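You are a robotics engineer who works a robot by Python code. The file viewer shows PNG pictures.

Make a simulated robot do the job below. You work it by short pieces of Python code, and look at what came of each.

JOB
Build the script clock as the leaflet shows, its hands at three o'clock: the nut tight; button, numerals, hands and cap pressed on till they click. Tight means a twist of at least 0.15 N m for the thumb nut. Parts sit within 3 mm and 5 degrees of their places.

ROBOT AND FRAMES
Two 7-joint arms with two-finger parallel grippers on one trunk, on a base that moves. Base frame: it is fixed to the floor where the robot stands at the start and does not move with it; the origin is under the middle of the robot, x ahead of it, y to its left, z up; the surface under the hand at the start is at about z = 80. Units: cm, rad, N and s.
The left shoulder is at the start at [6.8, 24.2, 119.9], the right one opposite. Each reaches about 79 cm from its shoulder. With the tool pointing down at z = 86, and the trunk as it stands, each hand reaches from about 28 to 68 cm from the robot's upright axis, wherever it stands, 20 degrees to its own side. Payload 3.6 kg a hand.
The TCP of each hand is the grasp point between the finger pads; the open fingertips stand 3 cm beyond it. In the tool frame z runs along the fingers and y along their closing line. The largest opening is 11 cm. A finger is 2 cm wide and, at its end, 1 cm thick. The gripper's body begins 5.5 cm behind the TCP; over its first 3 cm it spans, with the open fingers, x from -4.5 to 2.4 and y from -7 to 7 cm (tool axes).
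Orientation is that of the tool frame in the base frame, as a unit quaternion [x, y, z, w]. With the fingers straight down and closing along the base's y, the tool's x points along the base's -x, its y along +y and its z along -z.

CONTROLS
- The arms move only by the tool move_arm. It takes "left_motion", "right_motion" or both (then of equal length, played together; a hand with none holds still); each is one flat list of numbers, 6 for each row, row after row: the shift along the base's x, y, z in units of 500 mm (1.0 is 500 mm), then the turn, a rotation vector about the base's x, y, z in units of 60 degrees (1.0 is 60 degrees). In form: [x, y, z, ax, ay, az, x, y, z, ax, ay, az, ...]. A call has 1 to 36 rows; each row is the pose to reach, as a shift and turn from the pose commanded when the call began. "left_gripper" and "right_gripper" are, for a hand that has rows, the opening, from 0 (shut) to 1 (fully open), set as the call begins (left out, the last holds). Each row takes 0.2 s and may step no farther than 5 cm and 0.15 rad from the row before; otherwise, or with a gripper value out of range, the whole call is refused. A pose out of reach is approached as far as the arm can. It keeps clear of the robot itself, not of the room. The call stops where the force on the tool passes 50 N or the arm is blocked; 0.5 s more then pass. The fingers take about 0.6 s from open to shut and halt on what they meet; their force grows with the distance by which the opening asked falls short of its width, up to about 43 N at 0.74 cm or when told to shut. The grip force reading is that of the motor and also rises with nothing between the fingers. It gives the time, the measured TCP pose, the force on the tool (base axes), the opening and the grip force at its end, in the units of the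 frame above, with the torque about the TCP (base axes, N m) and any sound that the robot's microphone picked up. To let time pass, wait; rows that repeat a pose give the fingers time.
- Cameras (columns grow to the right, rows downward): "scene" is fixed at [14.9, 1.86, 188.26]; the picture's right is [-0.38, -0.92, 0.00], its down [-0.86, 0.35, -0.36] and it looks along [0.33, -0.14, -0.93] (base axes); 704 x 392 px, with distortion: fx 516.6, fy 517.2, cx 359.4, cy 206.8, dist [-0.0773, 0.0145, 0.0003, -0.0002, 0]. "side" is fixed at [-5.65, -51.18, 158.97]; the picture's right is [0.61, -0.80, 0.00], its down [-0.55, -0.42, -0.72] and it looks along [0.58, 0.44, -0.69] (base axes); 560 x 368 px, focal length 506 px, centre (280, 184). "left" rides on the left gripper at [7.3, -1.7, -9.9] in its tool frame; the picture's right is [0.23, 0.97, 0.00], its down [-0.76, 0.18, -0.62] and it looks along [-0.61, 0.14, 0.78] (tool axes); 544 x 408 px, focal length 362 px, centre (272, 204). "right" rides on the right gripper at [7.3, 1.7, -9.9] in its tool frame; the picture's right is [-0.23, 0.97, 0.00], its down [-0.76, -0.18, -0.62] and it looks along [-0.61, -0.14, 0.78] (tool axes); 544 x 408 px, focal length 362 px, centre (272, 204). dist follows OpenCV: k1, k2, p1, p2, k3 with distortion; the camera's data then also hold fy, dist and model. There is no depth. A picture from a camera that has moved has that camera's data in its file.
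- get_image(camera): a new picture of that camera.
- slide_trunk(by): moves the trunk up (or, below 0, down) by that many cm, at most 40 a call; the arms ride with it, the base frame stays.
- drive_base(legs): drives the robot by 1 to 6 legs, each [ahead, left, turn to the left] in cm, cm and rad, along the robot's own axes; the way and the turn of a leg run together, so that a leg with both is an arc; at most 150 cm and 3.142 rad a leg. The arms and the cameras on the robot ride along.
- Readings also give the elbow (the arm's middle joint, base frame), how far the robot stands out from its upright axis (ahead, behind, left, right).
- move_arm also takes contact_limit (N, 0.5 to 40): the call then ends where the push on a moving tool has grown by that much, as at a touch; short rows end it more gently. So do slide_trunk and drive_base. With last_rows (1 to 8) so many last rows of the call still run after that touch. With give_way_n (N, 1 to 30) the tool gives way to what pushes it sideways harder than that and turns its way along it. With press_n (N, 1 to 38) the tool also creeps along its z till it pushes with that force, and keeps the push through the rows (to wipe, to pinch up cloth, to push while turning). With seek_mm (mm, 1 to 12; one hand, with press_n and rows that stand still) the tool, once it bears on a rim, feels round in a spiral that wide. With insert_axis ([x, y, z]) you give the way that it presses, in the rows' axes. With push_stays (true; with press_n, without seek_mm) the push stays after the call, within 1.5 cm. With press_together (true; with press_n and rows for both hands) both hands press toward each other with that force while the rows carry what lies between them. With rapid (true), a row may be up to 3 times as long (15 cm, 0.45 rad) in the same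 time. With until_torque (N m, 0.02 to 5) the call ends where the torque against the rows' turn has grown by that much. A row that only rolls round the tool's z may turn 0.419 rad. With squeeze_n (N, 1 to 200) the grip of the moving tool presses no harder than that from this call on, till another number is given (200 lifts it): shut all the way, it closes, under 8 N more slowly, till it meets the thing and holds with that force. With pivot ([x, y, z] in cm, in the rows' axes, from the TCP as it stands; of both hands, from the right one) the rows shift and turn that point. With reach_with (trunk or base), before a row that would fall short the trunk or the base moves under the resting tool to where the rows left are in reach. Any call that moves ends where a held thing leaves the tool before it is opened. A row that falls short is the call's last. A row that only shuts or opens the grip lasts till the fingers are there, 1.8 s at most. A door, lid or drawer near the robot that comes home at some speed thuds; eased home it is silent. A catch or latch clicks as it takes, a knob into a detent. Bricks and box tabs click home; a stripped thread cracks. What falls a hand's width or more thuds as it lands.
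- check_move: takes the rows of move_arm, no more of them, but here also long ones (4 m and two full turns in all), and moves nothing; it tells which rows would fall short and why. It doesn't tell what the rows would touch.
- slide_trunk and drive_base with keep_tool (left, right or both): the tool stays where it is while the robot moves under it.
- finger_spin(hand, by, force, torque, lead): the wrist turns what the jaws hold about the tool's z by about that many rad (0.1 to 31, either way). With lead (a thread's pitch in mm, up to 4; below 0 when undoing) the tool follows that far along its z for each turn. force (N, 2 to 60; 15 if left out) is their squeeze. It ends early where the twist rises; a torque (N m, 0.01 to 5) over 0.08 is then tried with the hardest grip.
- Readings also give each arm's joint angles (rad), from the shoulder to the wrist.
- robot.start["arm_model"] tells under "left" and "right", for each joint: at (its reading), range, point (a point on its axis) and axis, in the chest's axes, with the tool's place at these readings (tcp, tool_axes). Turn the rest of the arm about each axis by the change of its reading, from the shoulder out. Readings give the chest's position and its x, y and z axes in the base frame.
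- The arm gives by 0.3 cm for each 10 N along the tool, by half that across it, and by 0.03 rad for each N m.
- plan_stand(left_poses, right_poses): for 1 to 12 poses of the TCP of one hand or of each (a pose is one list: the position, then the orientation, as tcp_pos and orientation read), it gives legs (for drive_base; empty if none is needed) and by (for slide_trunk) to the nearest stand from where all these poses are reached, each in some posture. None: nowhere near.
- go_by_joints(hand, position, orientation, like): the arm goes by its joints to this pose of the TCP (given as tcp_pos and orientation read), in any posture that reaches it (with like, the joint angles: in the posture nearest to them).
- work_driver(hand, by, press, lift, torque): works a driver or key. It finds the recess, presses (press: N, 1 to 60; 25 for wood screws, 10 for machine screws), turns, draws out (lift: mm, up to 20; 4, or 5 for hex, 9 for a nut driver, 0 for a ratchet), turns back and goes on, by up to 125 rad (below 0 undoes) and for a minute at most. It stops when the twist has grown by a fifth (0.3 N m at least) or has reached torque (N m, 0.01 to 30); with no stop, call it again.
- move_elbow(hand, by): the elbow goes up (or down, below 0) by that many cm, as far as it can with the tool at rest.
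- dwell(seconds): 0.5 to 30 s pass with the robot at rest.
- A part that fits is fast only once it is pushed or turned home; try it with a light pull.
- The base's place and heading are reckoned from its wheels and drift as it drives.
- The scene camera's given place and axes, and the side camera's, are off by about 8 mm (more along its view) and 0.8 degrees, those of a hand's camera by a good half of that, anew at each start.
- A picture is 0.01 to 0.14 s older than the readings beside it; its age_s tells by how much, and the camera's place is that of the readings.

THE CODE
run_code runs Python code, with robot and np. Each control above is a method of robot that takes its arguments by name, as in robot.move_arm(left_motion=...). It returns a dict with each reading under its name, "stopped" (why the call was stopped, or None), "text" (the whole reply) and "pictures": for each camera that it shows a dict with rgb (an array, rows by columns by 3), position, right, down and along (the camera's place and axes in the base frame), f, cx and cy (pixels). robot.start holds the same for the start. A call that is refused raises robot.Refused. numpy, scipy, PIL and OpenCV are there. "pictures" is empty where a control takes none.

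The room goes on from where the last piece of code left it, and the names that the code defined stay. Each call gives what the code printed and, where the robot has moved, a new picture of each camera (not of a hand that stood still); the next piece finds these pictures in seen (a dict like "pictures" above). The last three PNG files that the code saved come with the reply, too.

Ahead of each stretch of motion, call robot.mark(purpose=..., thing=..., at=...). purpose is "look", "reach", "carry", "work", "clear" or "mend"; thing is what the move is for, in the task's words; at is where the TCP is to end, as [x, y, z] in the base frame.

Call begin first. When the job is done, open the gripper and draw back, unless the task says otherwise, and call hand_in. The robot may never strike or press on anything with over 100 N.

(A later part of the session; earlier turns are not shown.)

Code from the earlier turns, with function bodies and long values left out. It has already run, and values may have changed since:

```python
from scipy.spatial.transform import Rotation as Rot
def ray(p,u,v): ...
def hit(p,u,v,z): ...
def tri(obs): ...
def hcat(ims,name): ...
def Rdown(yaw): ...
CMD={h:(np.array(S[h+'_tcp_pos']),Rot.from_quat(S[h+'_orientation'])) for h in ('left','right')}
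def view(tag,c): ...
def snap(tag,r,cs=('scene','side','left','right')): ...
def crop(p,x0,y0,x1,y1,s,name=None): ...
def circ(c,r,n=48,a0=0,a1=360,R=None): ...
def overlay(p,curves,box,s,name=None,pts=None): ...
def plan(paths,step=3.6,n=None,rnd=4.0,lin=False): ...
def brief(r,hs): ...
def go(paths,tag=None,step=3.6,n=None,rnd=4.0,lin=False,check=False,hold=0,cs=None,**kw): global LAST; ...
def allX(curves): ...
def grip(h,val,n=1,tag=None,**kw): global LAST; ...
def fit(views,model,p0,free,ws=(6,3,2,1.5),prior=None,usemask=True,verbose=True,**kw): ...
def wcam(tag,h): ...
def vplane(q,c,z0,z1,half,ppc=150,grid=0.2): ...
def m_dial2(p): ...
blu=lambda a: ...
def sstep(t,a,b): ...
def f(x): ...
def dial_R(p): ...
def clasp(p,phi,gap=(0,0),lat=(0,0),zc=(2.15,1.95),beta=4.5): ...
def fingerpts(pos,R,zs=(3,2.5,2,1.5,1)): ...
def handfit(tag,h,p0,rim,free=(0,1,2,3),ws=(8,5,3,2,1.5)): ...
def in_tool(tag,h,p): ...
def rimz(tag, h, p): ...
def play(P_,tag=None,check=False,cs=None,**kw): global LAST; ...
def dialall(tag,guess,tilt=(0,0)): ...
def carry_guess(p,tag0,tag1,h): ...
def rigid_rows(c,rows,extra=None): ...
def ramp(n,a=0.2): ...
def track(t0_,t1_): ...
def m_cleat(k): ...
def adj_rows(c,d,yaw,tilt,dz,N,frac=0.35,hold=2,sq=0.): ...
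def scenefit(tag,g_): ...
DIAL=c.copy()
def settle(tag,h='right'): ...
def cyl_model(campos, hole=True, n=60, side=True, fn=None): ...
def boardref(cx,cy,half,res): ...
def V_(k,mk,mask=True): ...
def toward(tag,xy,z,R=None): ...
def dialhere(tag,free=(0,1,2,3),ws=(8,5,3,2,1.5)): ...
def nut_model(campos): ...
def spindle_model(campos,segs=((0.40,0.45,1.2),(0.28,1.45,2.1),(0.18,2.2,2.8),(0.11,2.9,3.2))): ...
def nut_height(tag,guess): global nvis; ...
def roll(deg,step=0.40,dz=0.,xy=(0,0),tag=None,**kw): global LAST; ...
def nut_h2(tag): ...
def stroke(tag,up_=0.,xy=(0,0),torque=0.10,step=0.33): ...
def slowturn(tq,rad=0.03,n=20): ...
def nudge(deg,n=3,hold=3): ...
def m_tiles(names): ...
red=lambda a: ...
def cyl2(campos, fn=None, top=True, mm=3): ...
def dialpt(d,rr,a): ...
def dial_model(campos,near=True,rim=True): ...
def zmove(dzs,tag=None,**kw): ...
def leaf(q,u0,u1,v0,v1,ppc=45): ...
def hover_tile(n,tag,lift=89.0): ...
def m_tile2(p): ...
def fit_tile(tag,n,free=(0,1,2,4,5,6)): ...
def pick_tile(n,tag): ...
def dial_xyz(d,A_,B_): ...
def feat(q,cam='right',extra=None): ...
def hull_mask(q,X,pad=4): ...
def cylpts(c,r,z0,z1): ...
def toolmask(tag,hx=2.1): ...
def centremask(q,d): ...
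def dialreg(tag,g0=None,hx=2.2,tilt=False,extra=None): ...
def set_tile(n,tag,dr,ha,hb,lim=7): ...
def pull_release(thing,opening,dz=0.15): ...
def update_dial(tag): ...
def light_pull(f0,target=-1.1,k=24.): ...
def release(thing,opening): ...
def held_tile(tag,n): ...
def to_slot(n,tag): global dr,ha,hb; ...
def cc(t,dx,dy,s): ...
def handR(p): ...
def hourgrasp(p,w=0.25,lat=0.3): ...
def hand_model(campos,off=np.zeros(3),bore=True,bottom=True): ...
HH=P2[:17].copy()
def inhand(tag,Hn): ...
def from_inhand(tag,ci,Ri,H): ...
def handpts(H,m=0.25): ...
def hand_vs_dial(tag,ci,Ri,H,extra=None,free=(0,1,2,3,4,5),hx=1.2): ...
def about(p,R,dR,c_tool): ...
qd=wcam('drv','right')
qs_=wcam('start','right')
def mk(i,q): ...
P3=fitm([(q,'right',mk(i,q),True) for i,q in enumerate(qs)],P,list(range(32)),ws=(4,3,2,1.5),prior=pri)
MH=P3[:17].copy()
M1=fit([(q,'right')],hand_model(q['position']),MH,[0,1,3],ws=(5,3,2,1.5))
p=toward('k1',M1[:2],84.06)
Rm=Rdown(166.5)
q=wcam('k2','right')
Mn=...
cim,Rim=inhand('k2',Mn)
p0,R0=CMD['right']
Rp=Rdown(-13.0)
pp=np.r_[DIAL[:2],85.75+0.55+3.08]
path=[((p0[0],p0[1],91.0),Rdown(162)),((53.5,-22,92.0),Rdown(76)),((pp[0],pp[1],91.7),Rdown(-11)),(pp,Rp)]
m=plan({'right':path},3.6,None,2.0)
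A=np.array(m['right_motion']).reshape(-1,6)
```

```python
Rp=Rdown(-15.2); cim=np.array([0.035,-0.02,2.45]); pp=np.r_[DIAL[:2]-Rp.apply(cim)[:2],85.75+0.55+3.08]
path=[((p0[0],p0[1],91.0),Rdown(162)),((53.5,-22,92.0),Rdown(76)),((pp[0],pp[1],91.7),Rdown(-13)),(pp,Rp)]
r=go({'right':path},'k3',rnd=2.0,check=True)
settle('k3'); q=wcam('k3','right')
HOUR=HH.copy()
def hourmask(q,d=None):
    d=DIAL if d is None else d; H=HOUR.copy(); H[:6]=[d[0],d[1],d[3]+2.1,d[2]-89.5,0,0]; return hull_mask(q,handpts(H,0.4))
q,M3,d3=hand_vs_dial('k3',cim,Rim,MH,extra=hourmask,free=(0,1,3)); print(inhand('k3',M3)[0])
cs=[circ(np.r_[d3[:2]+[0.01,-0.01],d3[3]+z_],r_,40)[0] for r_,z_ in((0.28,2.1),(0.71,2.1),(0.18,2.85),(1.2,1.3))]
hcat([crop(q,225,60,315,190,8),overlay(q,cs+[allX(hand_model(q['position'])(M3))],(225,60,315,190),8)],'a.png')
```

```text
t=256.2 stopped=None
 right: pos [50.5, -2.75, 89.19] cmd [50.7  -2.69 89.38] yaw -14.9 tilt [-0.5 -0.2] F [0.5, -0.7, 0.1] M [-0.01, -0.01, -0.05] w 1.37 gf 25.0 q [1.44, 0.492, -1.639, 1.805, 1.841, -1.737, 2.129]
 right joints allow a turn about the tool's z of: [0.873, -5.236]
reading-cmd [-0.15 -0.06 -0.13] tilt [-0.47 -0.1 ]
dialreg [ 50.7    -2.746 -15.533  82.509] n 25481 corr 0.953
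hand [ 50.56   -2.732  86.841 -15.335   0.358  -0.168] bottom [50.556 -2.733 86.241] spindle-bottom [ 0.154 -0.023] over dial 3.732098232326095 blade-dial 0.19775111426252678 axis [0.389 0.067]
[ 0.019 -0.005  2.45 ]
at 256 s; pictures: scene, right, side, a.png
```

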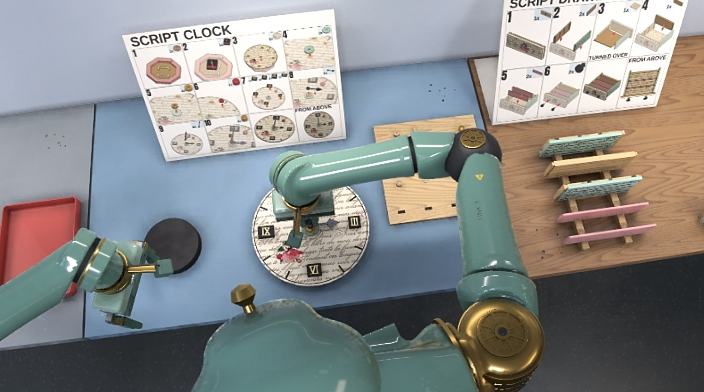

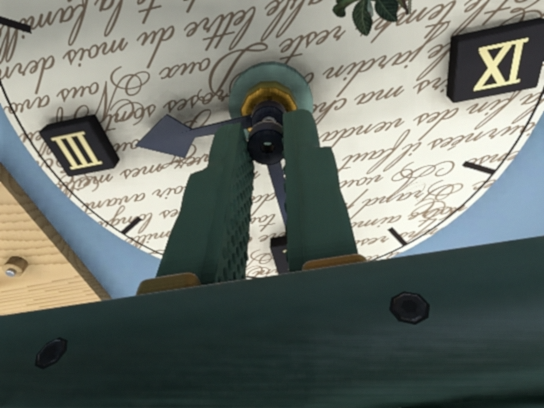

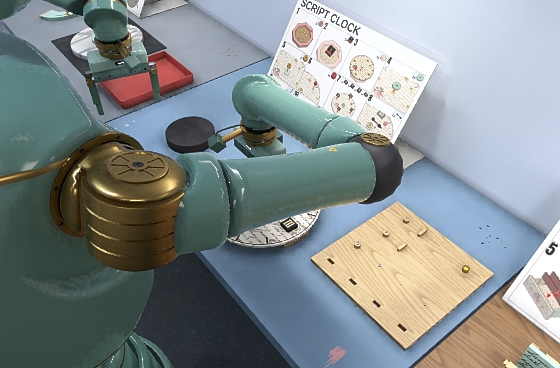

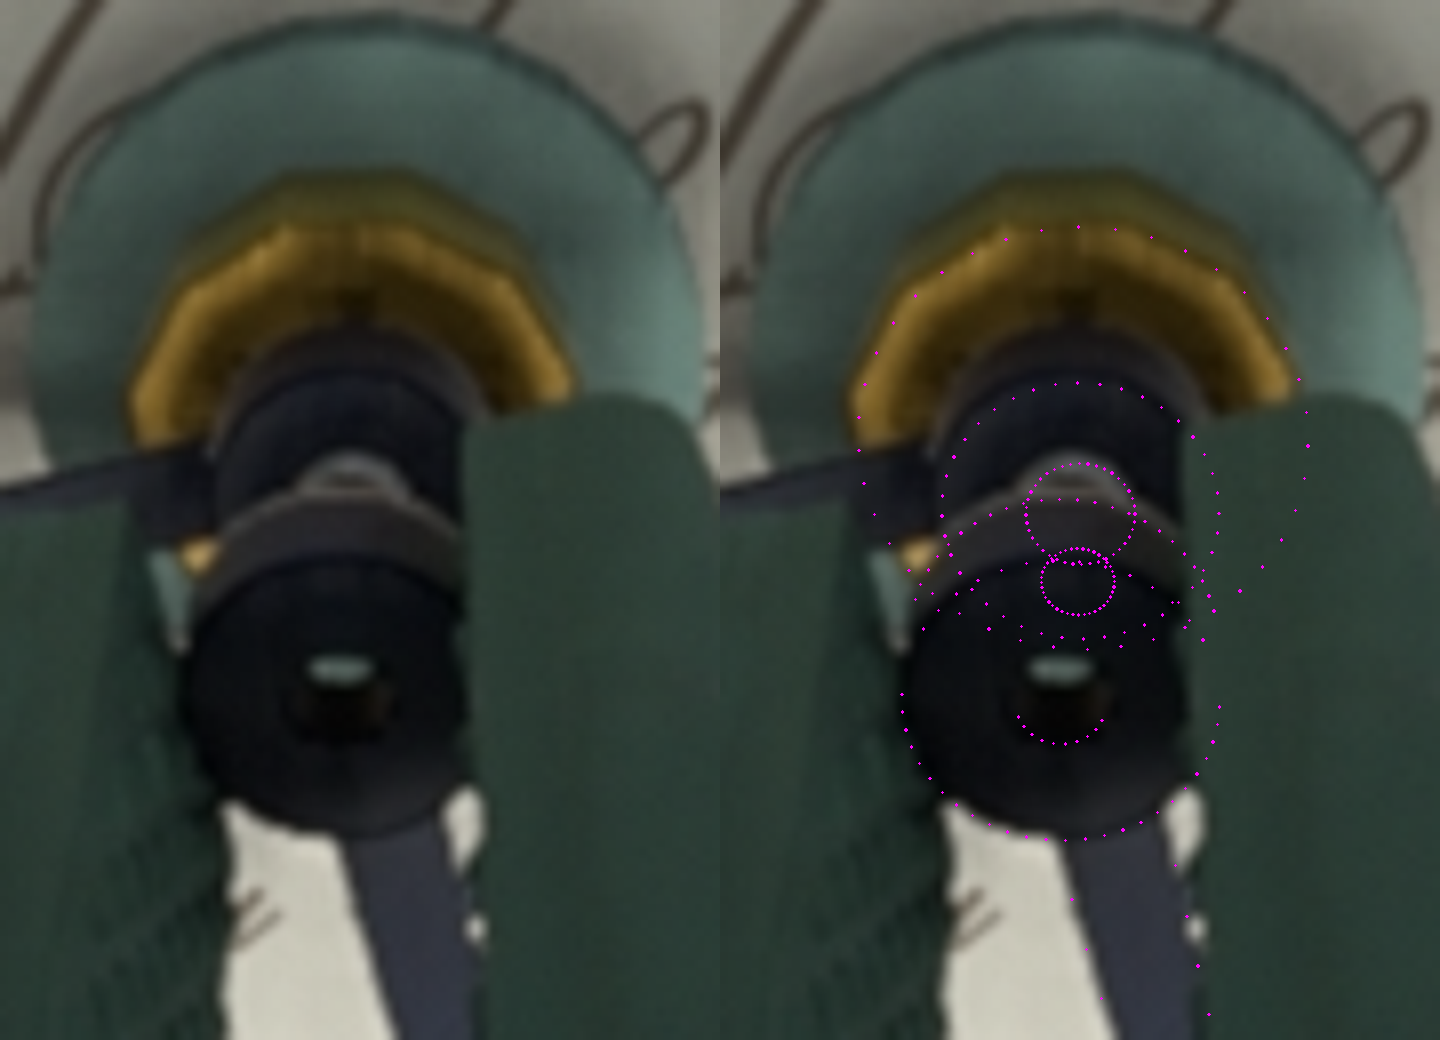

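```python
p0,R0=CMD['right']; p1=p0+[0.135,-0.05,0]; R1=Rot.from_euler('z',-0.15,degrees=True)*R0
robot.mark(purpose='carry',thing='minute hand',at=[float(p1[0]),float(p1[1]),87.8])
r=go({'right':[(p1+[0,0,-0.2],R1),(p1+[0,0,-0.76],R1)]},'k4',n=5,rnd=0.1,contact_limit=3)
cim=np.array([0.03,-0.008,2.45])
q,M4,d4=hand_vs_dial('k4',cim,Rim,MH,extra=hourmask,free=(3,)); 
cs=[circ(np.r_[d4[:2]+[0.01,-0.01],d4[3]+z_],r_,40)[0] for r_,z_ in((0.71,2.1),(0.71,1.5),(0.11,3.27),(1.2,1.3))]
def gam(q,g=0.55): o=dict(q); o['rgb']=(255*(q['rgb']/255.)**g).astype(np.uint8); return o
hcat([crop(gam(q),230,80,310,175,11),overlay(gam(q),cs+[allX(hand_model(q['position'])(M4))],(230,80,310,175),11)],'a.png')
```

```text
t=257.6 stopped=None
 right: pos [50.71, -2.65, 88.53] cmd [50.83 -2.74 88.62] yaw -15.5 tilt [-0.4 -0.1] F [-0.7, -0.7, 1.0] M [0.0, -0.02, 0.02] w 1.37 gf 25.0 q [1.426, 0.485, -1.642, 1.787, 1.822, -1.724, 2.126]
 right joints allow a turn about the tool's z of: [0.873, -5.236]
dialreg [ 50.686  -2.739 -15.574  82.508] n 24793 corr 0.953
hand [ 50.693  -2.691  86.067 -15.863   0.334  -0.154] bottom [50.689 -2.692 85.467] spindle-bottom [ 0.007 -0.057] over dial 2.958771528476376 blade-dial -0.2897907390131902 axis [0.363 0.057]
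at 258 s; pictures: scene, right, side, a.png
```

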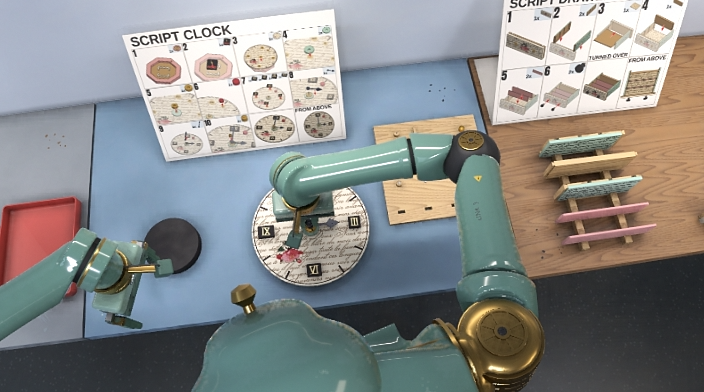

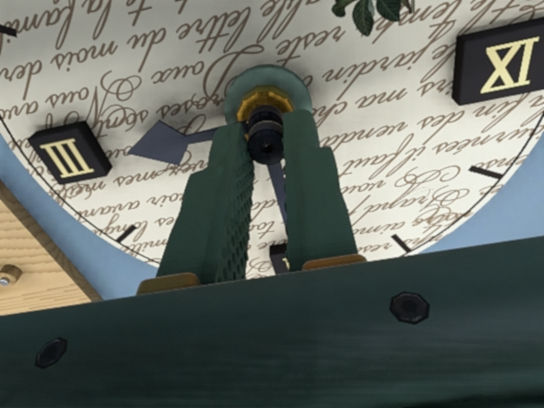

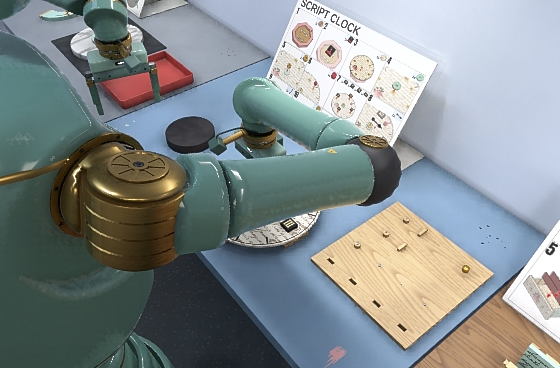

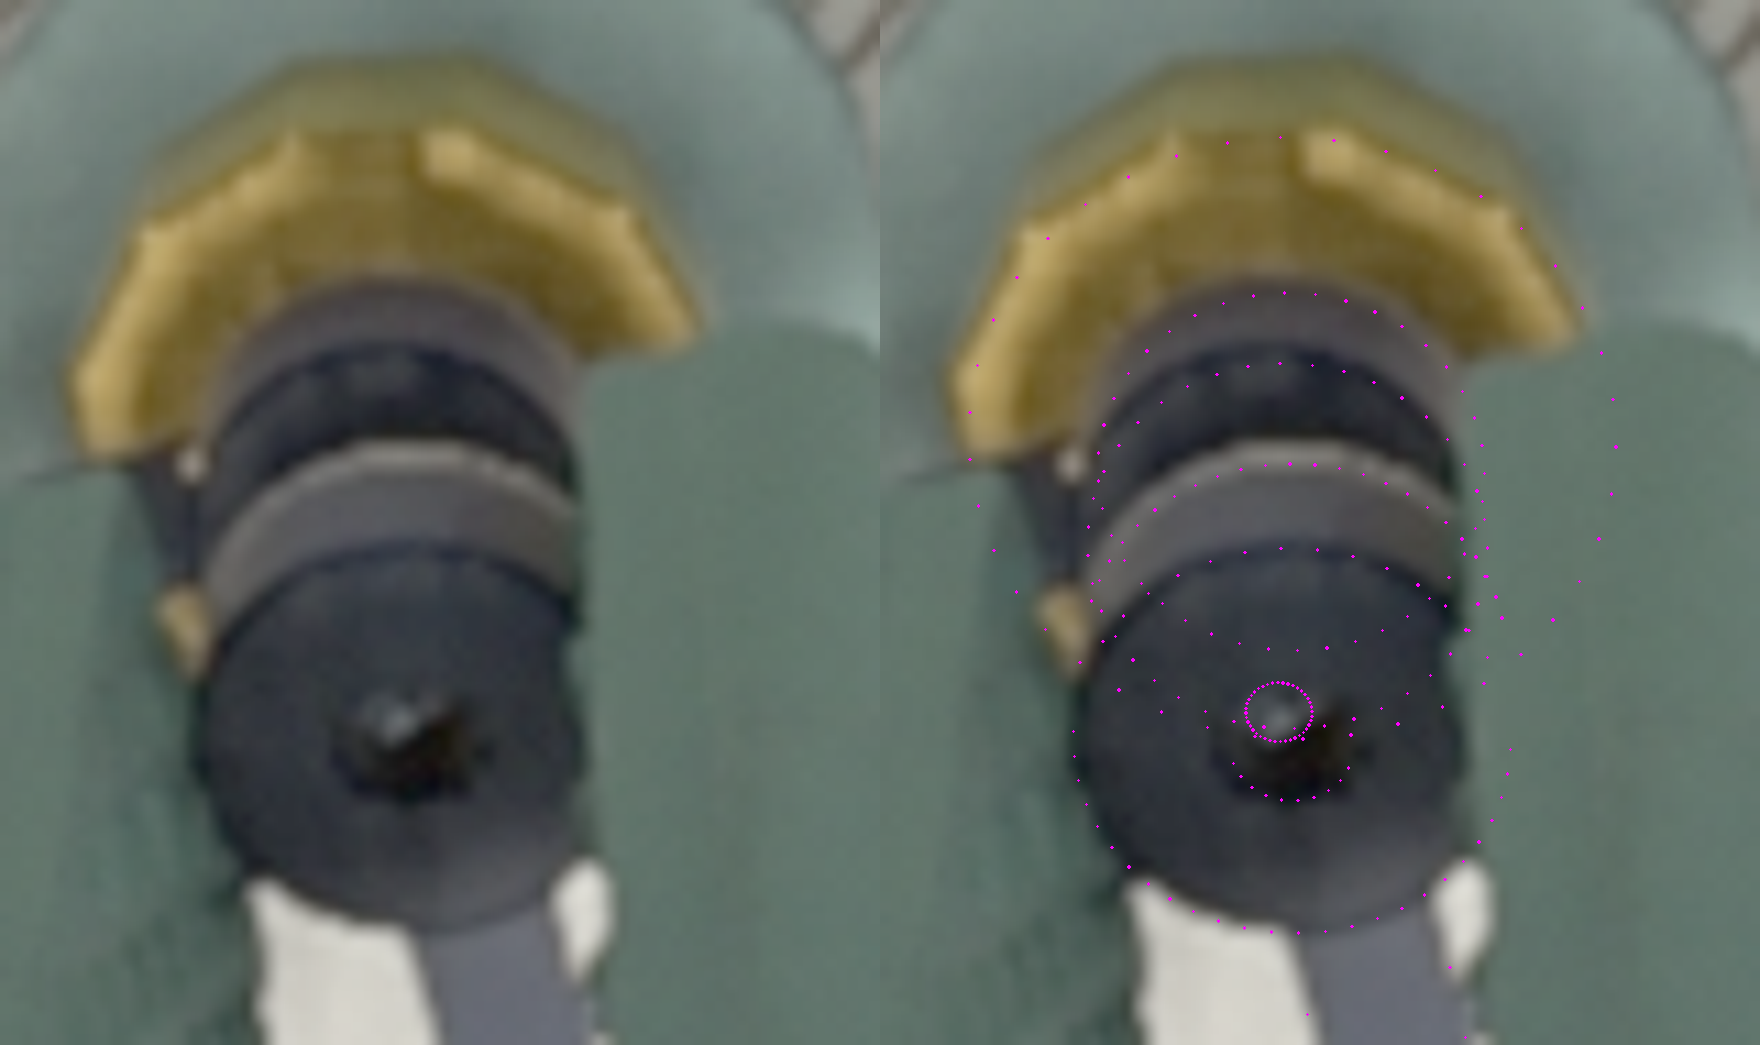

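```python
p0,R0=CMD['right']; p1=p0+[-0.01,-0.065,0]
robot.mark(purpose='work',thing='minute hand',at=[float(p1[0]),float(p1[1]),87.8])
r=go({'right':[(p1+[0,0,-0.05],R0),(p1+[0,0,-1.15],R0)]},'k5',n=9,rnd=0.04,contact_limit=8)
CMD['right']=(np.r_[p1[:2],CMD['right'][0][2]],R0)
q,M5,d5=hand_vs_dial('k5',cim,Rim,MH,extra=hourmask,free=(3,)); 
cs=[circ(np.r_[d5[:2]+[0.01,-0.01],d5[3]+z_],r_,40)[0] for r_,z_ in((0.71,2.1),(0.71,1.5),(0.11,3.27),(1.2,1.3))]
hcat([crop(gam(q),230,80,310,175,11),overlay(gam(q),cs+[allX(hand_model(q['position'])(M5))],(230,80,310,175),11)],'a.png')
```

```text
t=259.2 stopped=stopped in row 6 (right hand): the force on the tool changed by as much as was asked; the commanded pose now lies on the row's line, as far along as the tool got
 right: pos [50.74, -2.82, 88.43] cmd [50.74 -2.82 88.43] yaw -15.5 tilt [-0.4 -0.1] F [0.6, 1.0, 0.7] M [0.03, 0.0, 0.01] w 1.37 gf 24.7 q [1.426, 0.489, -1.642, 1.785, 1.822, -1.723, 2.119]
 right joints allow a turn about the tool's z of: [0.873, -5.236]
 stopped in row 6 (right hand): the force on the tool changed by as much as was asked; the commanded pose now lies on the row's line, as far along as the tool got
dialreg [ 50.639  -2.749 -15.589  82.472] n 24813 corr 0.952
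hand [ 50.673  -2.736  85.97  -15.842   0.336  -0.131] bottom [50.669 -2.736 85.37 ] spindle-bottom [-0.02  -0.023] over dial 2.8977942457580355 blade-dial -0.2534086188162359 axis [0.359 0.035]
at 259 s; pictures: scene, side, a.png
```

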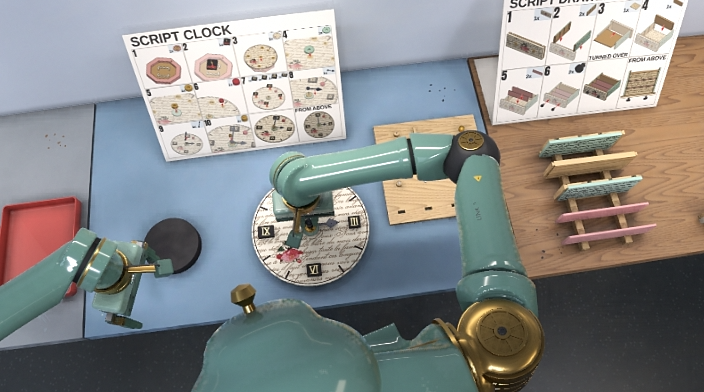

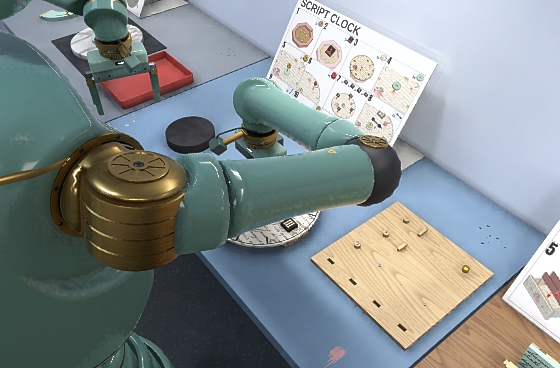

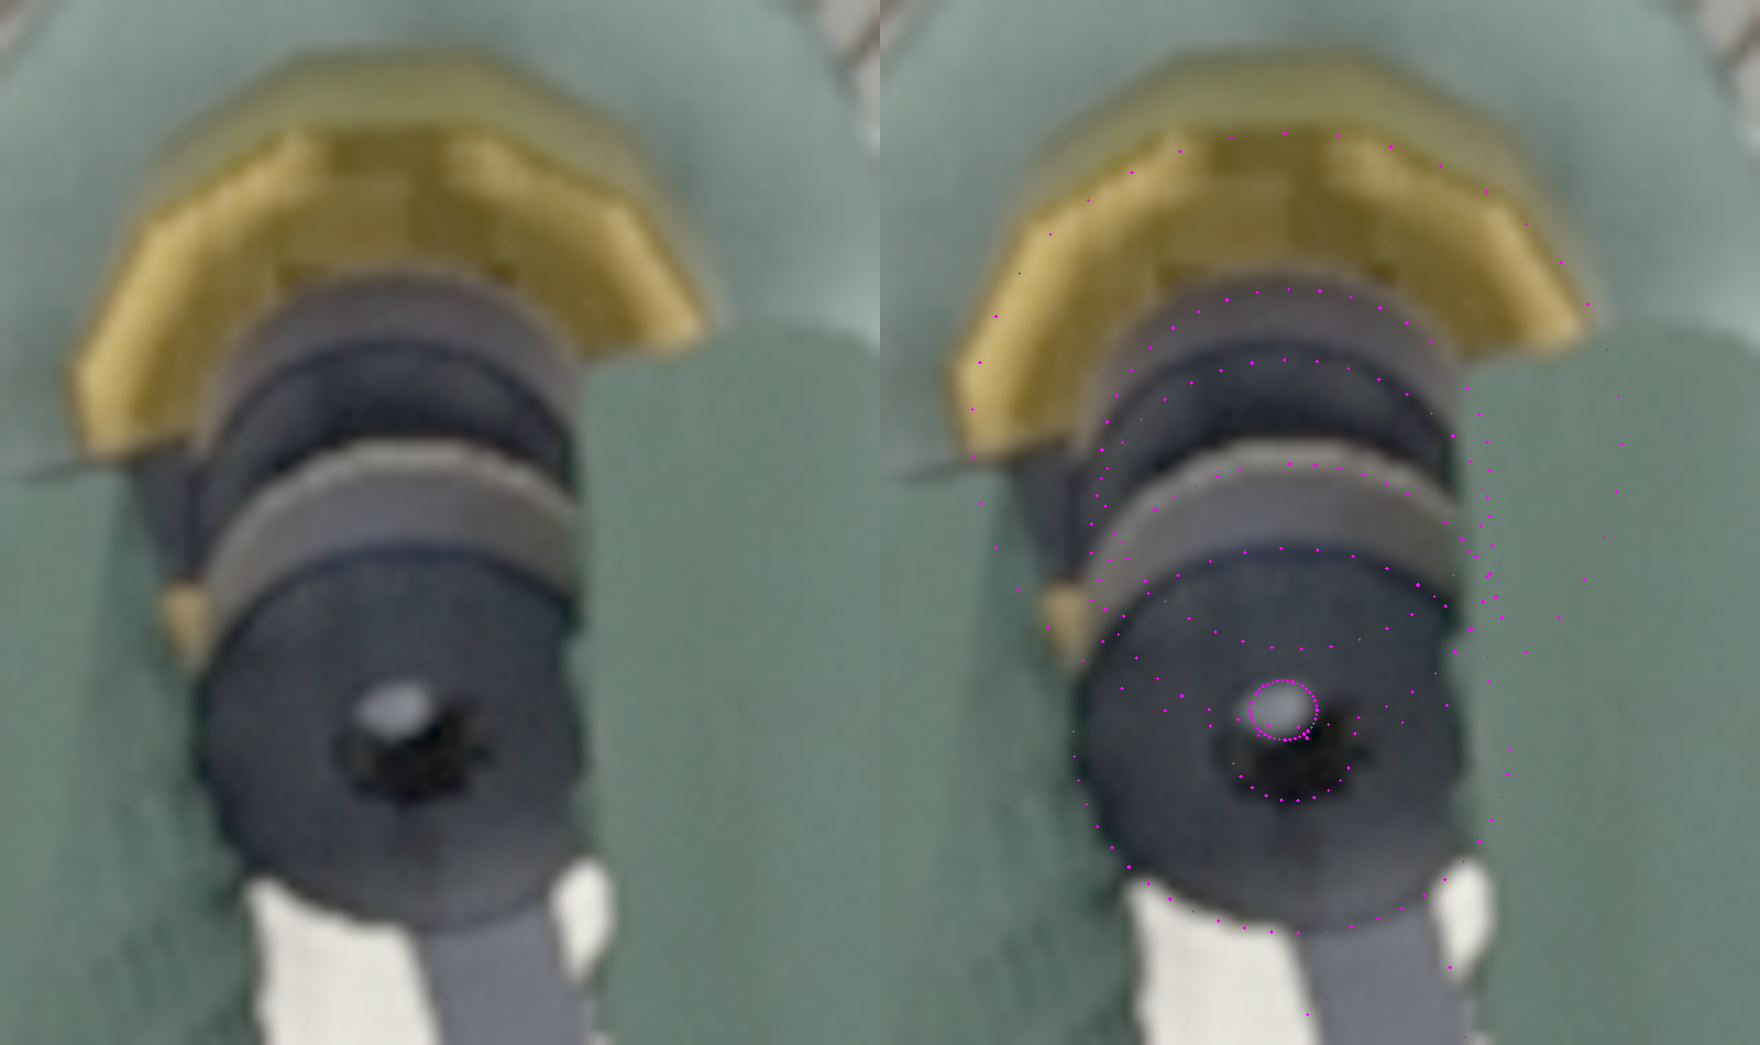

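```python
q6=wcam('h6','right')
c0=hit(q6,230+427/11,80+762/11,84.6); print('hour hub top centre',c0)
def onaxis(q,u_,v_,xy):
    d=ray(q,u_,v_); o=q['position']; t=((np.array(xy)-o[:2])@d[:2])/(d[:2]@d[:2]); return o+t*d
print('pin tip',onaxis(q6,230+440/11,80+990/11,c0[:2]))
hcat([vplane(gam(q6),c0,83.8,86.4,0.9,ppc=380,grid=0.2),crop(gam(q6),250,130,290,185,18)],'a.png')
q=wcam('k5','right')
def enh(q,lo,hi):
    o=dict(q); o['rgb']=np.clip((q['rgb'].astype(float)-lo)/(hi-lo)*255,0,255).astype(np.uint8); return o
ims=[robot.get_image(camera='right')['pictures']['right']['rgb'].astype(float) for i in range(6)]
qa=dict(q); qa['rgb']=np.mean(ims,0)
hcat([crop(enh(qa,0,70),245,100,290,170,14),crop(enh(wcam('k2','right'),0,130),245,100,290,170,14)],'b.png')
```

```text
hour hub top centre [50.618 -2.696 84.6  ]
pin tip [50.62  -2.691 85.826]
at 259 s; pictures: a.png, b.png
```

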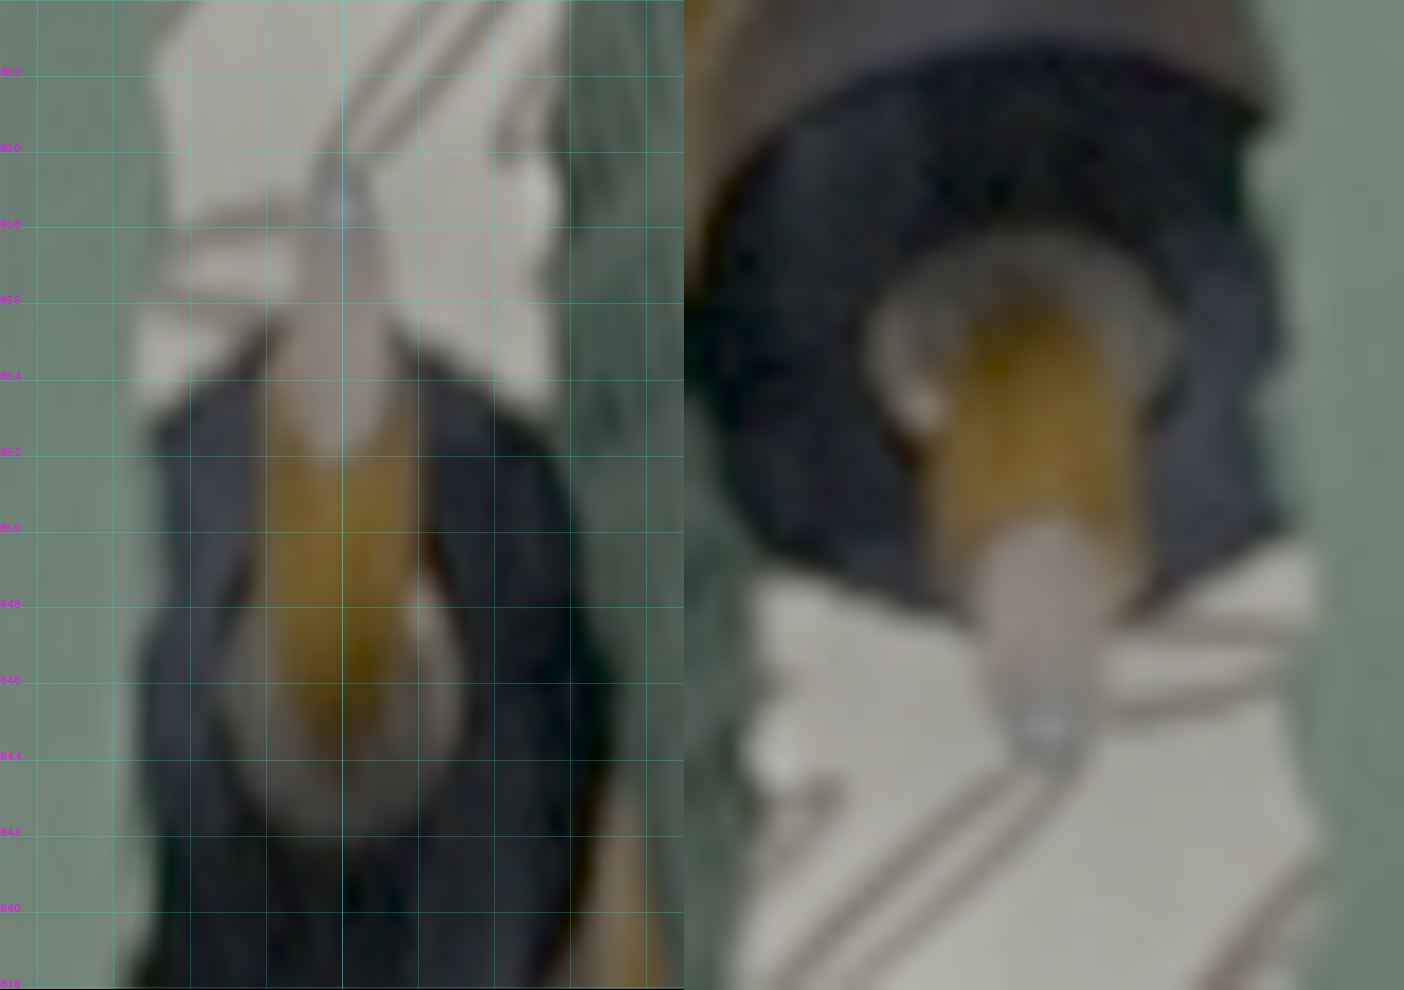

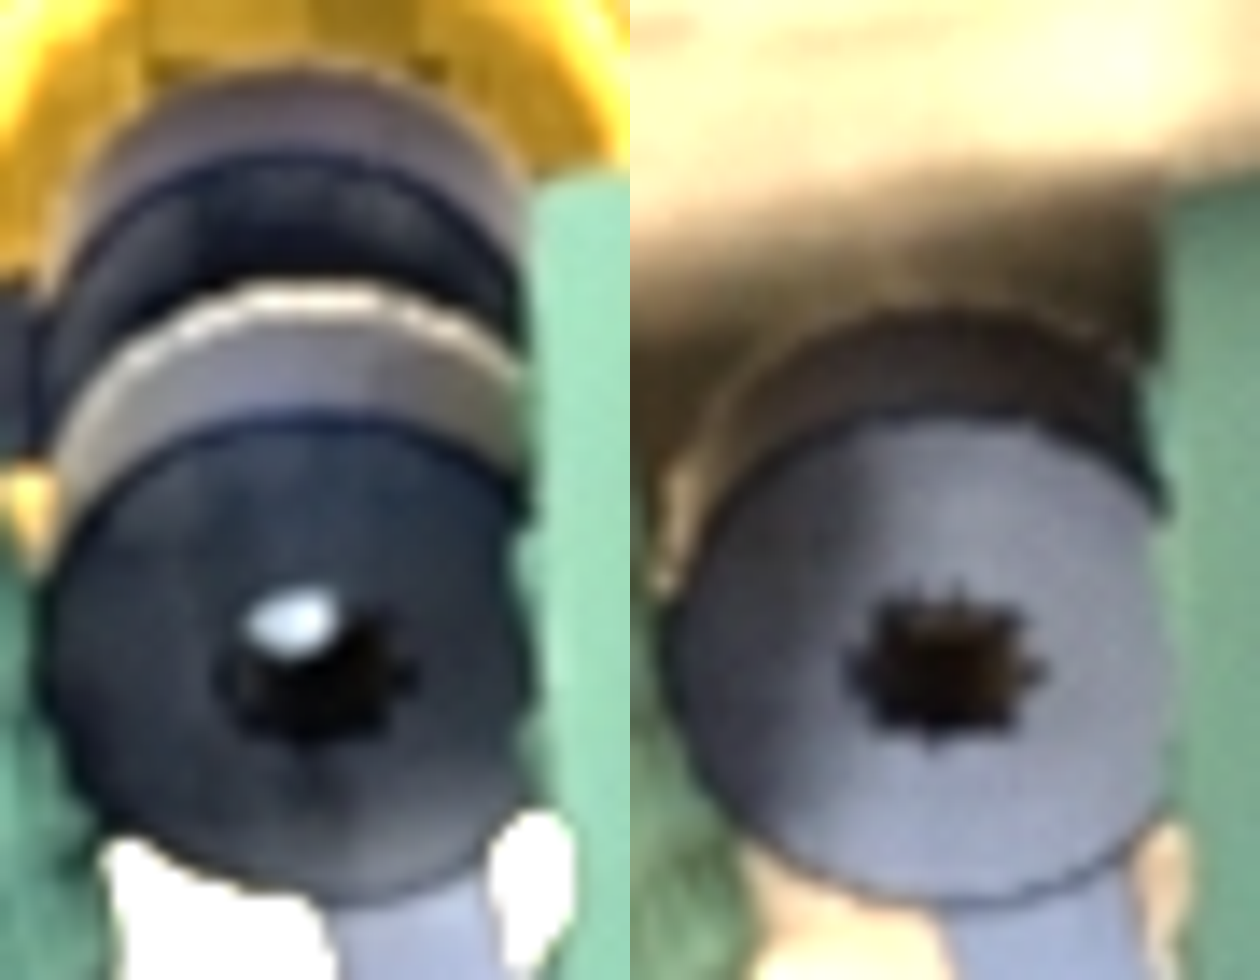

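```python
zt=M5[2]; F_=lambda x,y,z:hit(q,245+x/14,100+y/14,z)
bc=F_(313,670,zt); print('bore',bc,M5[:3]); print('pin - bore',F_(293,633,zt-0.175)-bc)
def neararc(campos): 
    def m(p):
        d=campos[:2]-p[:2]; a=np.degrees(np.arctan2(d[1],d[0])); return [(*circ(p[:3],p[3],24,a-58,a+58),0,dict(minmag=2))]
    return m
qe=enh(qa,0,110); qe['rgb']=qe['rgb'].astype(np.uint8)
a=fit([(qe,'right')],neararc(q['position']),np.r_[M5[:3],0.71],[0,1],ws=(1.5,1.2),usemask=False)
b=fit([(qe,'right')],neararc(q['position']),np.r_[M5[:2]-[0.06,0.04],zt-1.39,0.71],[0,1],ws=(1.5,1.2),usemask=False)
print('hour - minute',b-a)
overlay(qe,[allX(neararc(q['position'])(a)),allX(neararc(q['position'])(b))],(245,100,290,170),14,'a.png')
for t in ['k3','k4','k5']: v=view(t,'right'); print(t,v['pose'][0],v['cmd'][0],v['r']['right_contact_force'])
```

```text
bore [50.669 -2.737 85.97 ] [50.673 -2.736 85.97 ]
pin - bore [-0.035 -0.044 -0.175]
[50.641 -2.718 85.97   0.71 ] sd [0.004 0.006] n 22 med 0.17
[50.542 -2.763 84.58   0.71 ] sd [0.004 0.005] n 24 med 0.11
hour - minute [-0.099 -0.044 -1.39   0.   ]
k3 [50.6   -2.729 89.29 ] [50.699 -2.69  89.38 ] [0.5, -0.7, 0.1]
k4 [50.743 -2.688 88.517] [50.834 -2.74  88.62 ] [-0.7, -0.7, 1.0]
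k5 [50.723 -2.734 88.42 ] [50.74 -2.82 88.43] [0.6, 1.0, 0.7]
at 259 s; pictures: a.png
```

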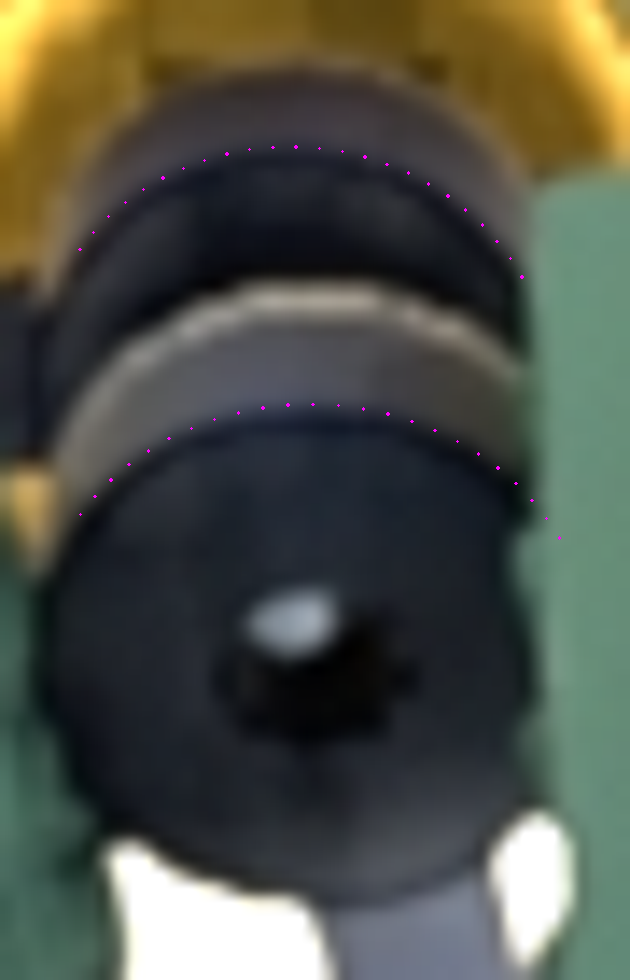

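```python
p0,R0=CMD['right']; p1=p0+[-0.06,-0.048,0]
robot.mark(purpose='work',thing='minute hand',at=[float(p1[0]),float(p1[1]),87.8])
dz=[0.06,0.06,0.0,-0.15,-0.35,-0.55,-0.75,-0.95,-1.05]
rows=[]
for z_ in dz: rows+=[-0.06/50,-0.048/50,z_/50,0,0,0]
r=robot.move_arm(right_motion=rows,contact_limit=8); brief(r,['right']); snap('k6',r,['scene','side','right'])
CMD['right']=(np.r_[p1[:2],r['right_tcp_pos'][2] if r['stopped'] else p0[2]+dz[-1]],R0); view('k6','right')['cmd']=CMD['right']
q,M6,d6=hand_vs_dial('k6',cim,Rim,MH,extra=hourmask,free=(3,))
crop(enh(q,0,90),240,95,295,175,12,'a.png')
```

```text
t=261.6 stopped=stopped in row 9 (right hand): the force on the tool changed by as much as was asked; the commanded pose now lies on the row's line, as far along as the tool got
 right: pos [50.7, -2.79, 87.77] cmd [50.82 -2.8  88.43] yaw -15.5 tilt [-0.4 -0.1] F [-0.9, 0.3, 1.8] M [-0.01, -0.02, 0.02] w 1.37 gf 25.2 q [1.412, 0.487, -1.646, 1.78, 1.803, -1.71, 2.112]
 right joints allow a turn about the tool's z of: [0.873, -5.236]
 heard: snap
 stopped in row 9 (right hand): the force on the tool changed by as much as was asked; the commanded pose now lies on the row's line, as far along as the tool got
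dialreg [ 50.72   -2.827 -15.615  82.471] n 24404 corr 0.949
hand [ 50.647  -2.851  85.3   -15.928   0.279  -0.113] bottom [50.644 -2.852 84.7  ] spindle-bottom [0.085 0.015] over dial 2.2288934151550563 blade-dial -0.31211300933542496 axis [0.299 0.032]
at 262 s; pictures: scene, right, side, a.png
```

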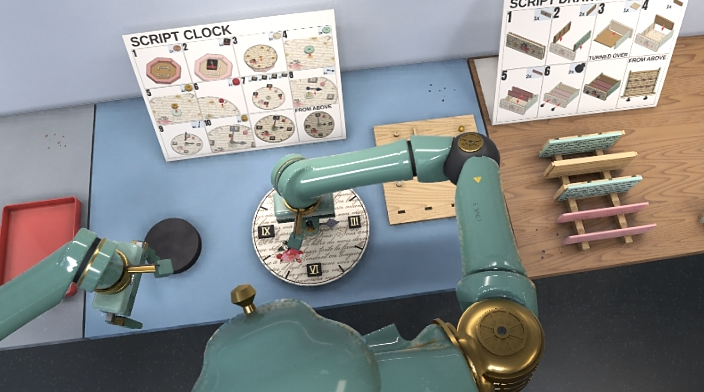

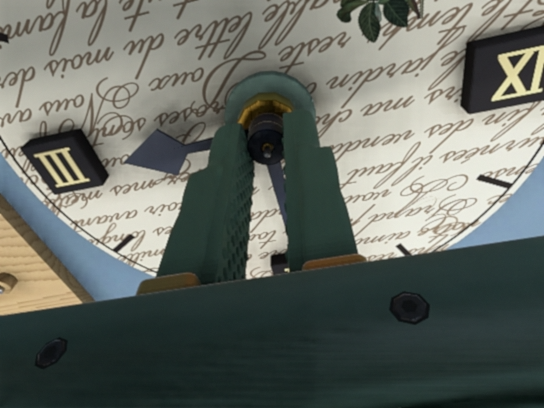

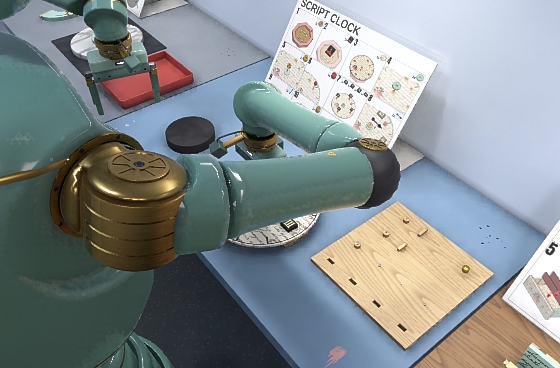

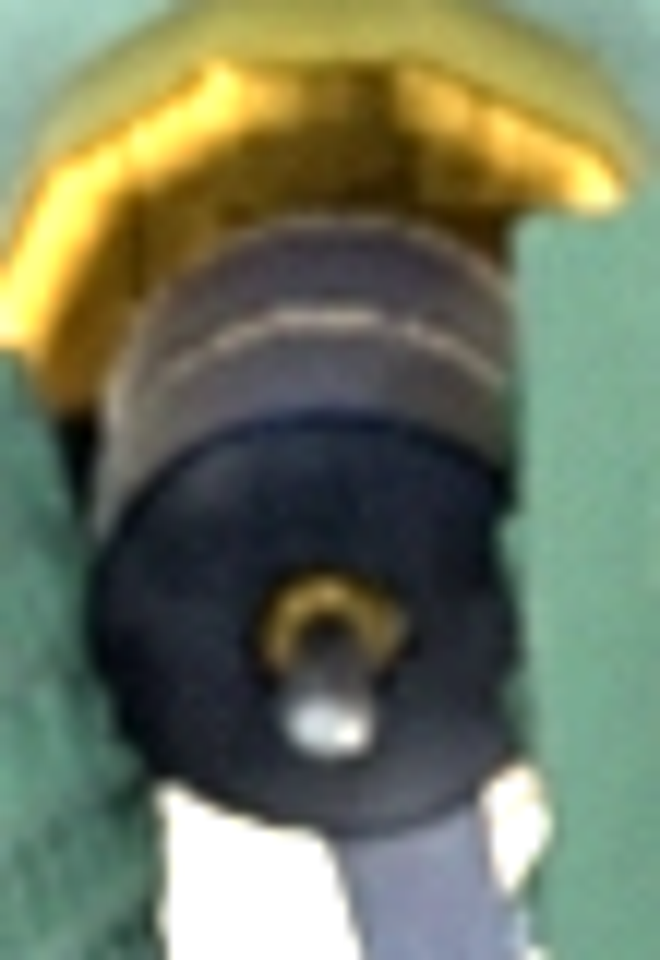

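```python
ok=light_pull(r['right_contact_force'][2],k=34.); print('held',ok)
k1=wcam('k1','right'); k2=wcam('k2','right')
hcat([crop(k1,260,0,320,45,12),crop(k2,260,0,320,45,12)],'a.png')
print('cap top',tri([(k2,292,15.5),(k1,291,3),(qd,230+131/6,836/6),(qs_,290+(547-420)/6,50+739/6)]))
hcat([crop(qd,240,125,265,152,24),crop(qs_,298,160,323,187,24),crop(view('k6','side')['p'],455,258,477,280,28)],'b.png')
```

```text
dz 0.085 F [-1.3, 2.6, -1.3] []
held True
cap top (array([ 60.401, -43.695,  81.45 ]), [array([ 1.4, -1.3]), array([-1.3,  1.4]), array([0.1, 0. ]), array([-0.1,  0. ])])
at 263 s; pictures: scene, side, a.png, b.png
```

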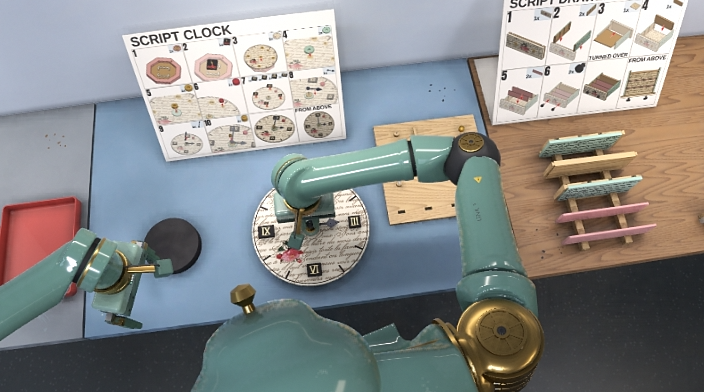

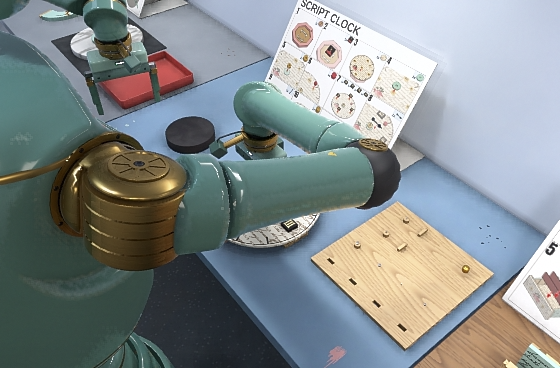

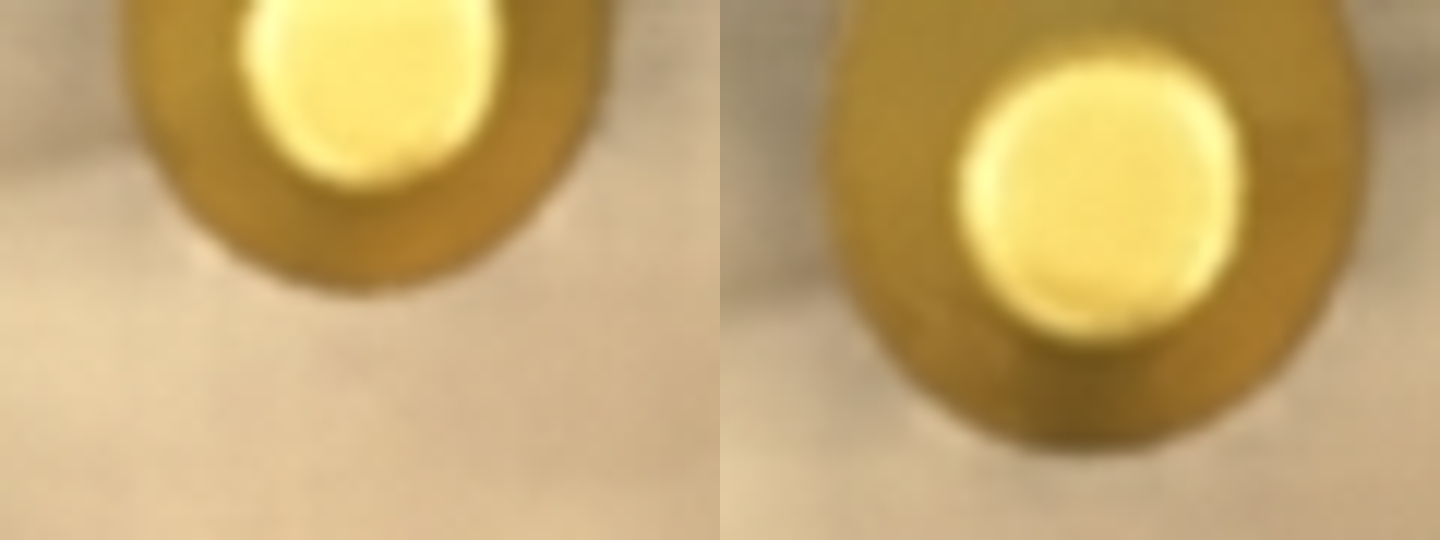

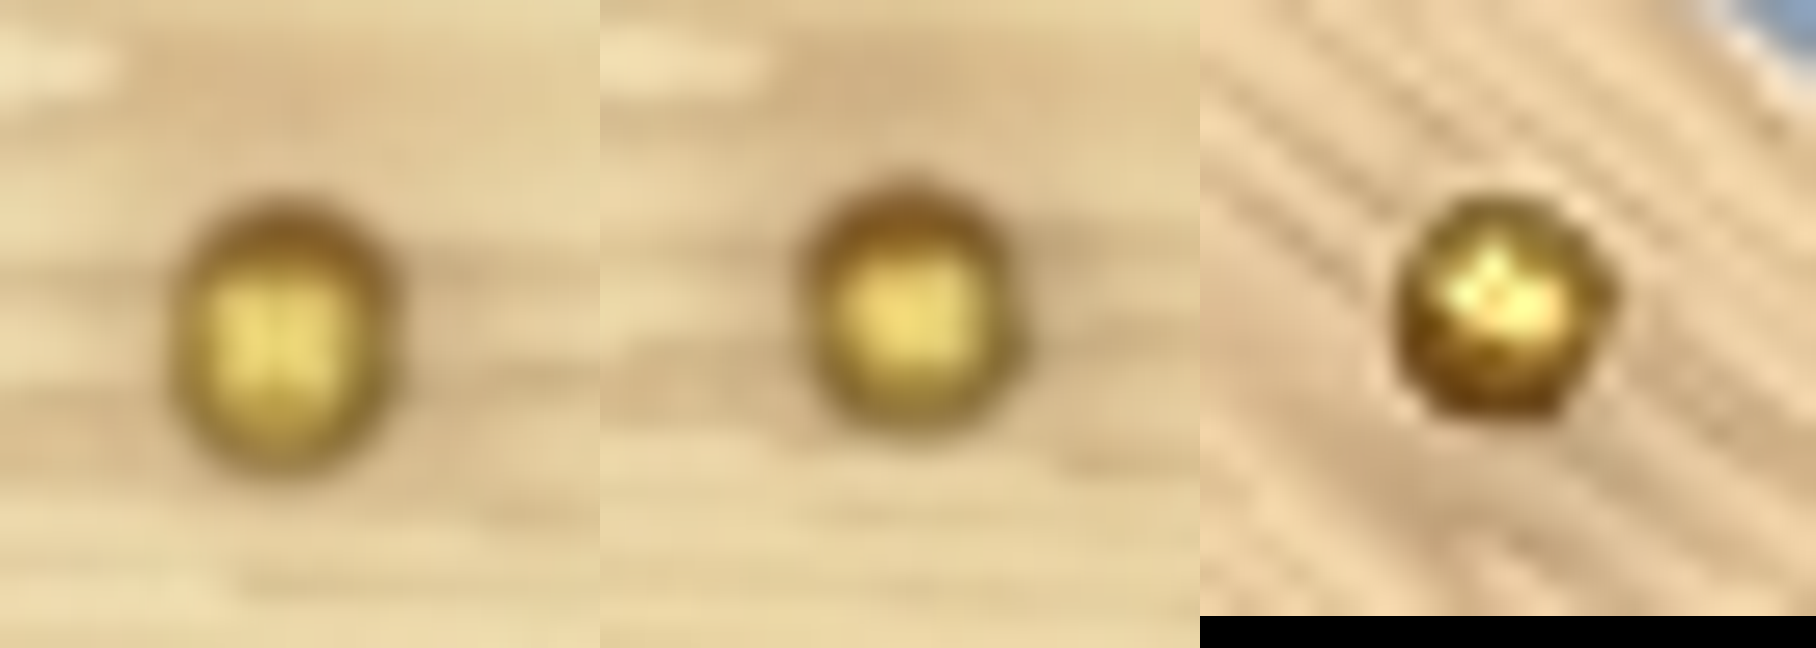

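```python
release('minute hand',0.25)
Rc=Rdown(-15.4); p0,R0=CMD['right']; C0=np.array([60.44,-43.70])
robot.mark(purpose='reach',thing='cap',at=[60.44,-43.7,84.1])
r=go({'right':[((p0[0],p0[1],91.3),R0),((*C0,89.5),Rc),((*C0,85.6),Rc)]},'c1',rnd=2.0,check=True)
settle('c1'); q=wcam('c1','right')
crop(q,235,90,305,165,12,'a.png')
```

```text
released w 2.79 []
t=267.4 stopped=None
 right: pos [60.39, -43.77, 85.43] cmd [ 60.44 -43.7   85.6 ] yaw -15.4 tilt [-0.5  0.1] F [1.2, -0.3, 0.6] M [-0.03, -0.03, -0.01] w 2.79 gf 0.0 q [1.283, 0.93, -1.381, 0.939, 1.92, -1.567, 0.728]
 right joints allow a turn about the tool's z of: [2.269, -3.665]
reading-cmd [-0.11 -0.09 -0.15] tilt [-0.51  0.1 ]
at 267 s; pictures: scene, right, side, a.png
```

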